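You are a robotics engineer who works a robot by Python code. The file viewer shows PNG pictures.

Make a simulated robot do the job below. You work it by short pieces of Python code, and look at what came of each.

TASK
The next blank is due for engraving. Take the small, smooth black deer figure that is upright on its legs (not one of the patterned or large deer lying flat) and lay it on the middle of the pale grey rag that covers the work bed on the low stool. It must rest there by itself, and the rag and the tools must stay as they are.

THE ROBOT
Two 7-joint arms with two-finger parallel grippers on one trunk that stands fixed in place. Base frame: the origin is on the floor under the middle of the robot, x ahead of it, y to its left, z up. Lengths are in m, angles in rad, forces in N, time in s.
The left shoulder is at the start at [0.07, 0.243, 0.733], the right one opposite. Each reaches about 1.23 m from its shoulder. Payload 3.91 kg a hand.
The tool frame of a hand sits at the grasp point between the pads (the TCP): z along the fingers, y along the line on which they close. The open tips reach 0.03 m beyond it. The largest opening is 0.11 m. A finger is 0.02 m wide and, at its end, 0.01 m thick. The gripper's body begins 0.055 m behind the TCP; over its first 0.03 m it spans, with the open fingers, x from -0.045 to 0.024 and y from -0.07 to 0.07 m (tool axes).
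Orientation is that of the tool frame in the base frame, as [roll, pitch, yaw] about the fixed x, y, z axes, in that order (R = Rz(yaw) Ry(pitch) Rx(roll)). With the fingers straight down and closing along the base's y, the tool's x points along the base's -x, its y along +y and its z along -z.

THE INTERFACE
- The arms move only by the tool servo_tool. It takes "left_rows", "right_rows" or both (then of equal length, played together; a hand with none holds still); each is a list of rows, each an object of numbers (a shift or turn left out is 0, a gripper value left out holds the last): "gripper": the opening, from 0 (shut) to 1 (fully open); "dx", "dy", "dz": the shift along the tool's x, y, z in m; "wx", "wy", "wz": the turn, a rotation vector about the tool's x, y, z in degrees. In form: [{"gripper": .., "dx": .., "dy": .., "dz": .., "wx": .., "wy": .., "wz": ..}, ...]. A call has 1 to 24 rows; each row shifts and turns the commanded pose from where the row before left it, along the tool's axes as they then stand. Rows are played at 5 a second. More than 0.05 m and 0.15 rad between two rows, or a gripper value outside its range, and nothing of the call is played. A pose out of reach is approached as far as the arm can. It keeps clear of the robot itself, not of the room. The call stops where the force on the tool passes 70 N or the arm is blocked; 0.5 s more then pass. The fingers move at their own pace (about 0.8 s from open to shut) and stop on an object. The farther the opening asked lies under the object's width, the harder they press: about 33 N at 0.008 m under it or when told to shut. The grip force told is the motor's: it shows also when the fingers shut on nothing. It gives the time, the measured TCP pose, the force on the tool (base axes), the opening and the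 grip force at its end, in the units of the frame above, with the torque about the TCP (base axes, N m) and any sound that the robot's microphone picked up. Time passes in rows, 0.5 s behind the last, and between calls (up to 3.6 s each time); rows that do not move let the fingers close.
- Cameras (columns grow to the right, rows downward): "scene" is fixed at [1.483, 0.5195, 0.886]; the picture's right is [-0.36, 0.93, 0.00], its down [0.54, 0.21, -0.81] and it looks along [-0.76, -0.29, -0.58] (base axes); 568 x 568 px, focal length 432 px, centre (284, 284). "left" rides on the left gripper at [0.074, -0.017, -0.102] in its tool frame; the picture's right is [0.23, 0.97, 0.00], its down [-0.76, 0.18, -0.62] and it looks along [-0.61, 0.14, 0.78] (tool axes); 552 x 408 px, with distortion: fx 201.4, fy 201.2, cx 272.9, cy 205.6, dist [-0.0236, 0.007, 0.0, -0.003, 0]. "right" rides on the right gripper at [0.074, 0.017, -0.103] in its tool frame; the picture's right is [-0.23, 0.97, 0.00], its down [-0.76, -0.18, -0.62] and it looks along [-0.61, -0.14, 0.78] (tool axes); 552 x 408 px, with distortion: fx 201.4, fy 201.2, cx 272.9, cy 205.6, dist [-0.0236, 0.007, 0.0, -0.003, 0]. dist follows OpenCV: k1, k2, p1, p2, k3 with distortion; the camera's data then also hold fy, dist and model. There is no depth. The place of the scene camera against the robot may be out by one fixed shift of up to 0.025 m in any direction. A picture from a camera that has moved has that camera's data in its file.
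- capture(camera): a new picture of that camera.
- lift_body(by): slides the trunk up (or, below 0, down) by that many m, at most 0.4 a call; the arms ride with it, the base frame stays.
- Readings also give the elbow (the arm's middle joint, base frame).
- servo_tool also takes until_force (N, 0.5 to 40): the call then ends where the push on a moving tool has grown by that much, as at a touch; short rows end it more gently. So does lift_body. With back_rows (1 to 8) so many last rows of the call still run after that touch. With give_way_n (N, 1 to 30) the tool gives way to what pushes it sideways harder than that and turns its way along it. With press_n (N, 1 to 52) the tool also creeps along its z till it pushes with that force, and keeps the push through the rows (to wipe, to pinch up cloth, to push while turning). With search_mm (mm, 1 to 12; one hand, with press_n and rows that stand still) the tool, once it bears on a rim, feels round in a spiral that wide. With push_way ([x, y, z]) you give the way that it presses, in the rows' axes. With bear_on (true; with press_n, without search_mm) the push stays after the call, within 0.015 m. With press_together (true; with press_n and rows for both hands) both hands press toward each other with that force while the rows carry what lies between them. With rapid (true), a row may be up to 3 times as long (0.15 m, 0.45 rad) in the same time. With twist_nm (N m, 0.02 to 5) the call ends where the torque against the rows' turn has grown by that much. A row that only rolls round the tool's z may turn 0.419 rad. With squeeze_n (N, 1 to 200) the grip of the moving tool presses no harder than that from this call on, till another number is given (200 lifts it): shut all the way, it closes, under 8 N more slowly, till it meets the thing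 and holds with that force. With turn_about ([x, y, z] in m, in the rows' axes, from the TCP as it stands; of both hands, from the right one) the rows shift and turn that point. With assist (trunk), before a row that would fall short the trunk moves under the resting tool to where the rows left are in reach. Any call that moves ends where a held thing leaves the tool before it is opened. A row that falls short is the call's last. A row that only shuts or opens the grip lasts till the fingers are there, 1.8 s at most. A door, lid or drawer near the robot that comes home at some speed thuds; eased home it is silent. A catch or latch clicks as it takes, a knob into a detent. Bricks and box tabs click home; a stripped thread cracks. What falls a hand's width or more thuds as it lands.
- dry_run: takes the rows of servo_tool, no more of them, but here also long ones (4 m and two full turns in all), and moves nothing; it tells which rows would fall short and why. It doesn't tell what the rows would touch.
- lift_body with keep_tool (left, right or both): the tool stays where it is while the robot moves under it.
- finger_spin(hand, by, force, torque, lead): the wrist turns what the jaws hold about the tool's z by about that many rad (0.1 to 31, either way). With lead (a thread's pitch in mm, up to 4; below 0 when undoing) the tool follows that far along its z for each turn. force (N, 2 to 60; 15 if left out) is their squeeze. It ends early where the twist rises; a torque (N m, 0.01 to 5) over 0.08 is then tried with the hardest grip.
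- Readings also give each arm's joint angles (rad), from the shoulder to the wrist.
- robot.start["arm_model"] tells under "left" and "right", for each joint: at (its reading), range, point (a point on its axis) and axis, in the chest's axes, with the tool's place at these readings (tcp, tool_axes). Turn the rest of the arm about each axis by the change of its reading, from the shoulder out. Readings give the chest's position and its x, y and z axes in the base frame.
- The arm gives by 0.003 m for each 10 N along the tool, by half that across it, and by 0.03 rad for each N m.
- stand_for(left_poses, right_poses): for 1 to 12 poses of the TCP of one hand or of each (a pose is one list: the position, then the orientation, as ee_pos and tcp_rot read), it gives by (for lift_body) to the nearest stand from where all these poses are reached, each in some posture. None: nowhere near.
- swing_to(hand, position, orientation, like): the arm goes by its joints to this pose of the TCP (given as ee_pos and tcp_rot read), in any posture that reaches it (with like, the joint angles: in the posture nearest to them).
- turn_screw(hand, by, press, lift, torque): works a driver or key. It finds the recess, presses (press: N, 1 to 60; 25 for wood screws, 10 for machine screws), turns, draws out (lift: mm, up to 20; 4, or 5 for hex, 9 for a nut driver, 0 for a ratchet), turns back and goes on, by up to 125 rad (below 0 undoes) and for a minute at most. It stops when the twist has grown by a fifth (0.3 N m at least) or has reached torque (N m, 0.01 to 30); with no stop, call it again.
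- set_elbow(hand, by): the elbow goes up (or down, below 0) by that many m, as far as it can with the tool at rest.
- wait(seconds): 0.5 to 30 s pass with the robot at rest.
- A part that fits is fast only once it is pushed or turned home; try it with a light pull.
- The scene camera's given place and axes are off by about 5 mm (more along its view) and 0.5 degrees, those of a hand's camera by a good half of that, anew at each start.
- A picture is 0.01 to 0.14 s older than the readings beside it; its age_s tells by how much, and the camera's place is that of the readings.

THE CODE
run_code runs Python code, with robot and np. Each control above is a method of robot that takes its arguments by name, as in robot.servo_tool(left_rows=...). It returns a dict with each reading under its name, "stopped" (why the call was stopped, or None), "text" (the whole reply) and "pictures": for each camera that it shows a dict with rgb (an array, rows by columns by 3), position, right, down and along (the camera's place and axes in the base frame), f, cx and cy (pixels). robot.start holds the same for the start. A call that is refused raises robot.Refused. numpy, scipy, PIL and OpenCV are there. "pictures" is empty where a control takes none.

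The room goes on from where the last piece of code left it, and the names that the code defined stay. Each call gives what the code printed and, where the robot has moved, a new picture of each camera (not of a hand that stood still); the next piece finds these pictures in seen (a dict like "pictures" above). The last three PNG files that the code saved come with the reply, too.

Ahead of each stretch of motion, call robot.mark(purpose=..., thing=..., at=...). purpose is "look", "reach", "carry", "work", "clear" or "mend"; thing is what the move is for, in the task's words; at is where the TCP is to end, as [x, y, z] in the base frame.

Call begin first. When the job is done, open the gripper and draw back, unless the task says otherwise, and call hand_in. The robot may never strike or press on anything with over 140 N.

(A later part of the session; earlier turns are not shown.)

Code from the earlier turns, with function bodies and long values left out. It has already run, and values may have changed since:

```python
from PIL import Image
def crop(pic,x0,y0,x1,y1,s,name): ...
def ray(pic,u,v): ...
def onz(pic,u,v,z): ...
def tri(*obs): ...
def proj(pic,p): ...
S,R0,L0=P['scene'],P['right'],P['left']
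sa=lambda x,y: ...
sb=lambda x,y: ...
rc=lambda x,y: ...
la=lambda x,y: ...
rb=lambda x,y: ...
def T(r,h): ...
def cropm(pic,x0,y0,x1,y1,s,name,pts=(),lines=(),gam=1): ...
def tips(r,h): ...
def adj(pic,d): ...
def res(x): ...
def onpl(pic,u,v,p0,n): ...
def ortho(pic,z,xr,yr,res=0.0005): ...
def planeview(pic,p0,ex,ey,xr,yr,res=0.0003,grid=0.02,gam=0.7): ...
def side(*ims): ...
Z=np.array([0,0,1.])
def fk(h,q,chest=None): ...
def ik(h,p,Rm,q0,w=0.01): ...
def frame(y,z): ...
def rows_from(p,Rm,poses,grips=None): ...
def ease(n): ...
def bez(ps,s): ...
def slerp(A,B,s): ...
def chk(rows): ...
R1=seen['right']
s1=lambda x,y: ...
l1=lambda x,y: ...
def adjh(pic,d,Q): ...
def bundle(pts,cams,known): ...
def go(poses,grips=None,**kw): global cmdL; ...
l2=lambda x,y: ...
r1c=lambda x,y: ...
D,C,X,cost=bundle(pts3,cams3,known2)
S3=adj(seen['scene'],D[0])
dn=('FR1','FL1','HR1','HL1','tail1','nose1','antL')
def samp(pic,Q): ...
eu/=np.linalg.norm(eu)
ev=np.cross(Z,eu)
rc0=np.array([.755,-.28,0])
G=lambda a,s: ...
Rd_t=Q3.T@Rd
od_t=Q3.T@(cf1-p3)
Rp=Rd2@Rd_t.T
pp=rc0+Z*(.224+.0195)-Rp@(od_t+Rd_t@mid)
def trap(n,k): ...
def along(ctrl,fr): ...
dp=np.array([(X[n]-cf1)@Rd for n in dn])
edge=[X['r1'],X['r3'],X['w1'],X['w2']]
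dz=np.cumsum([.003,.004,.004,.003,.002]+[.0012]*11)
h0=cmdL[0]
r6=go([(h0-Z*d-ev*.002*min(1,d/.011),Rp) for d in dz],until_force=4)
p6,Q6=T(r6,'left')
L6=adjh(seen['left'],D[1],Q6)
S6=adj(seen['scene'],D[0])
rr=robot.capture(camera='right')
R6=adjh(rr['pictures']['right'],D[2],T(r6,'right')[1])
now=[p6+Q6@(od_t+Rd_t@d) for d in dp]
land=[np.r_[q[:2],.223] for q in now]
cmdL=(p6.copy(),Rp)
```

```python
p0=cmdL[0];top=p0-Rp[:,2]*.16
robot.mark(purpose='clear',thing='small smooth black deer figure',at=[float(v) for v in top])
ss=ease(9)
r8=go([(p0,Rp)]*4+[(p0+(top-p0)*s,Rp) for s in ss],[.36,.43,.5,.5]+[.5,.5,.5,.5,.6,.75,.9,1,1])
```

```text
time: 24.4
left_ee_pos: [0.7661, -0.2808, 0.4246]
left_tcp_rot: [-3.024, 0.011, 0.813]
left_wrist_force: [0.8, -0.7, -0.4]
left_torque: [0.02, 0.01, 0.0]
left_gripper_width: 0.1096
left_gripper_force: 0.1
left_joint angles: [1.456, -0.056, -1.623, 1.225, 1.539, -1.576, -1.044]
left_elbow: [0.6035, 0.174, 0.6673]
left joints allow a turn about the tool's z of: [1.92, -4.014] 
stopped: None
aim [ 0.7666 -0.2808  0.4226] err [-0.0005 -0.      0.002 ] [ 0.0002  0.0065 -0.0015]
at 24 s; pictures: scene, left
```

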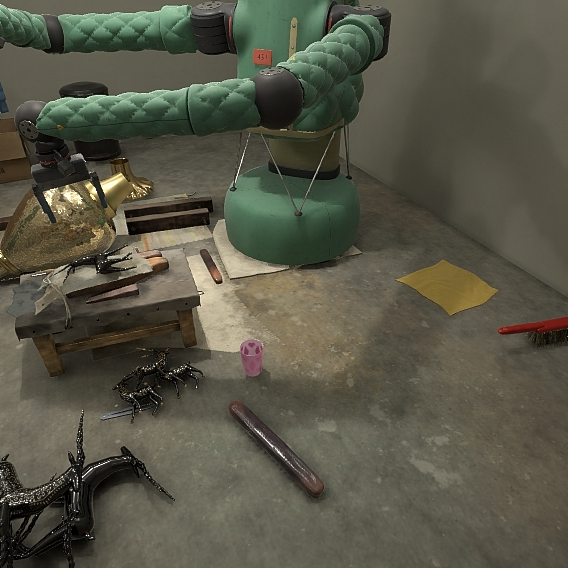

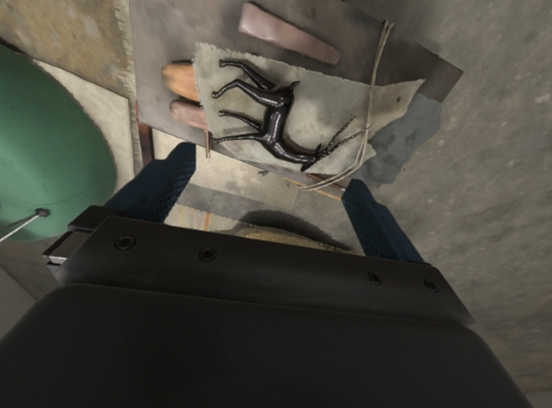

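```python
La=seen['left'];w=robot.wait(seconds=2)
Lb=robot.capture(camera='left')['pictures']['left'];Se=robot.capture(camera='scene')['pictures']['scene'];Re=robot.capture(camera='right')['pictures']['right']
g=lambda p:p['rgb'][50:180,200:370].mean(2).astype('f')
m=lambda p:np.argwhere(g(p)<35).mean(0)
print('deer shift px',m(Lb)-m(La))
L8=adjh(Lb,D[1],T(w,'left')[1]);R8=adjh(Re,D[2],T(w,'right')[1])
side(*[planeview(p,rc0+Z*.24,-ev,eu,(-.13,.13),(-.18,.2),res=.0005,grid=.05,gam=1) for p in(L8,R8,adj(Se,D[0]))]).save('a.png')
up4=lambda p,b,s:Image.fromarray(p['rgb']).crop(b).resize(((b[2]-b[0])*s,(b[3]-b[1])*s),Image.BICUBIC)
side(up4(S,(0,220,280,440),3),up4(Se,(0,220,280,440),3)).save('b.png')
side(up4(R1,(280,0,520,170),3),up4(Re,(280,0,520,170),3)).save('c.png')
```

```text
deer shift px [-0.54198135 -0.6250477 ]
at 26 s; pictures: scene, a.png, b.png, c.png
```

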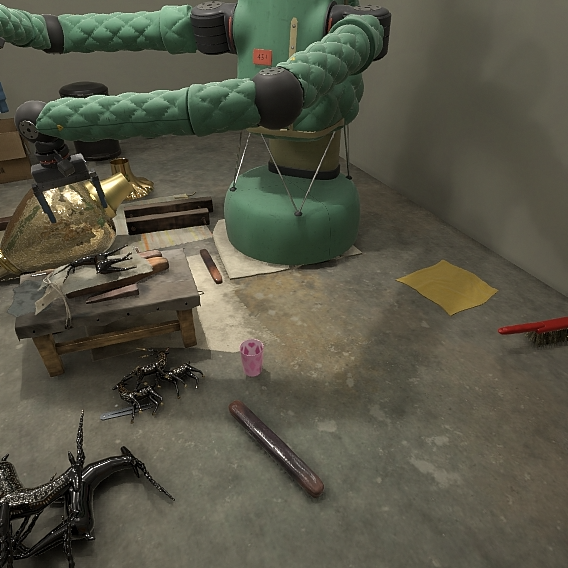

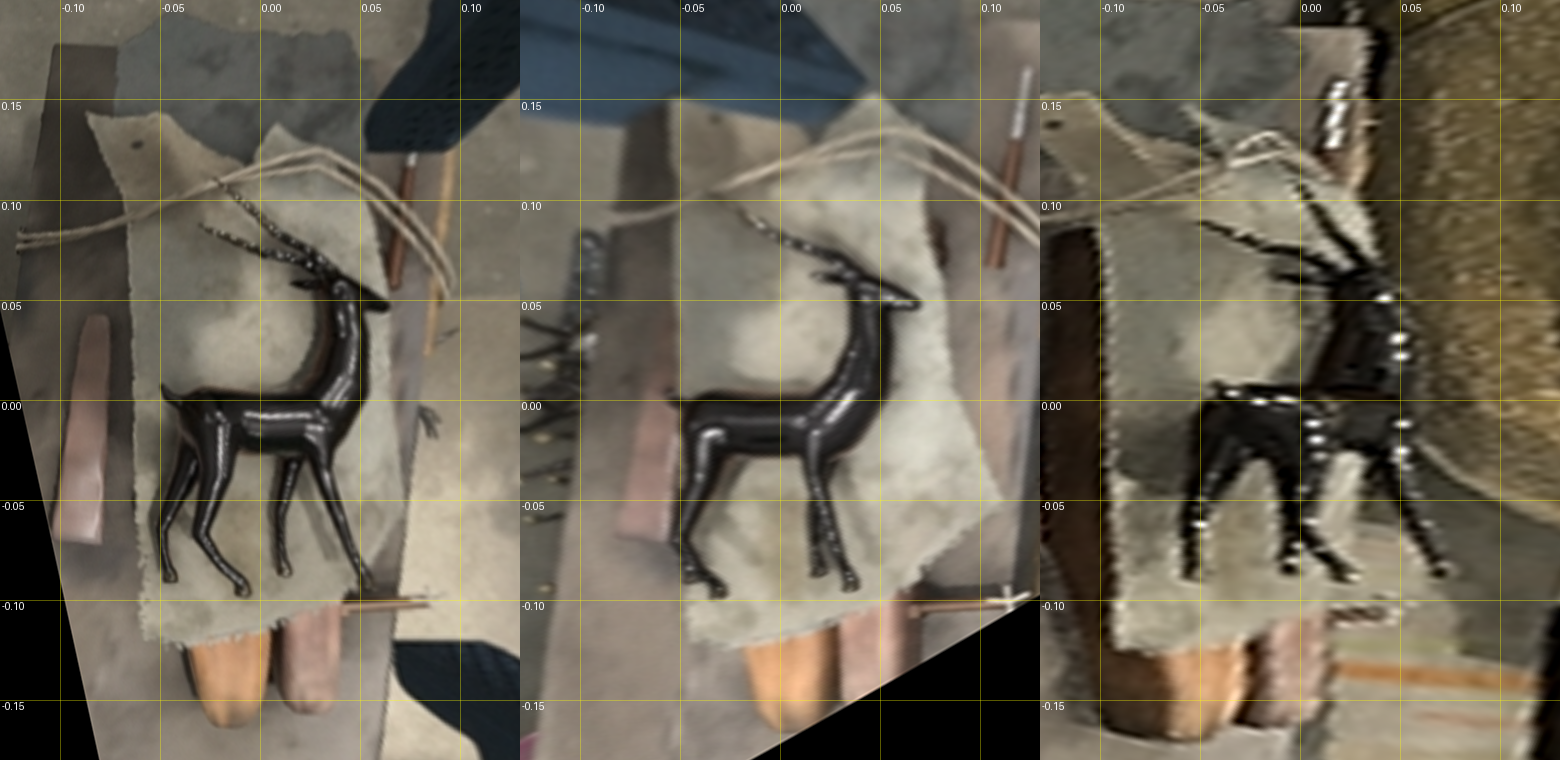

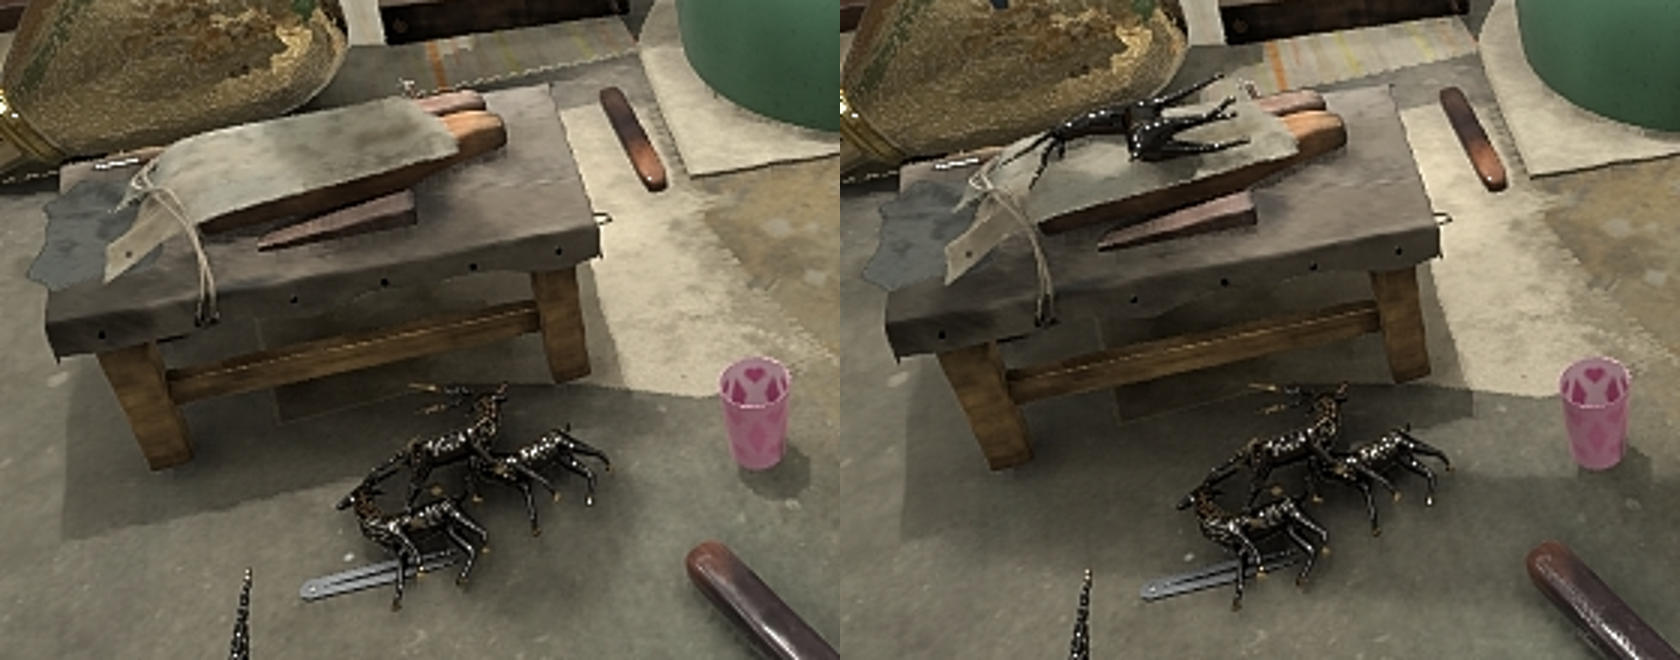

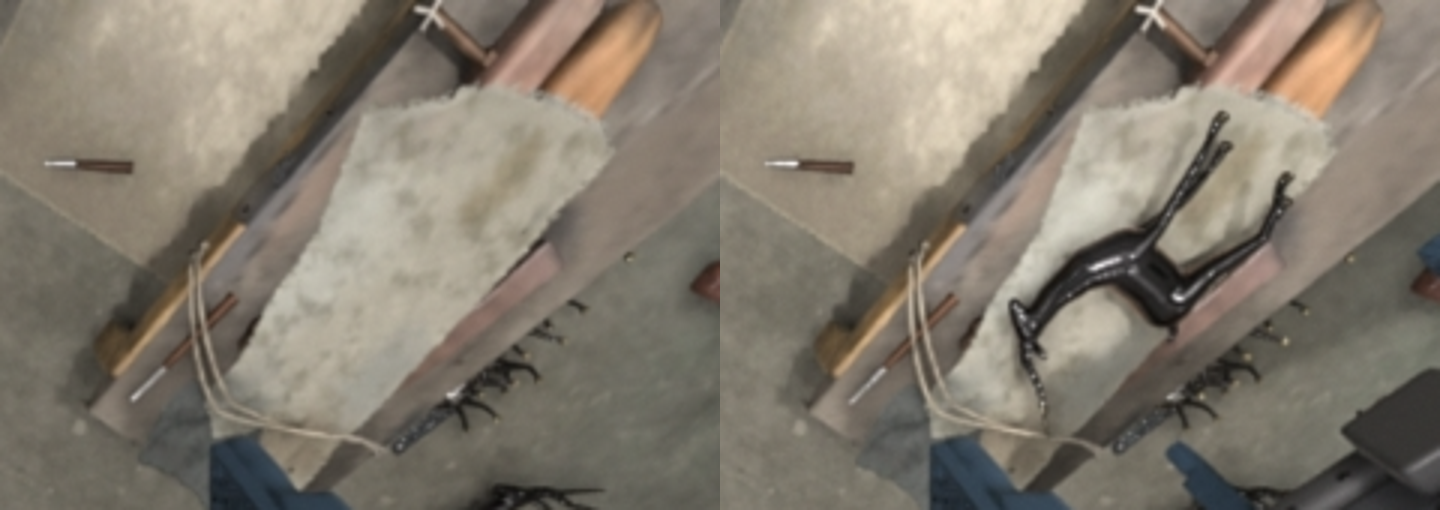

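Request:
hand_in()

```text
Handed in.
```

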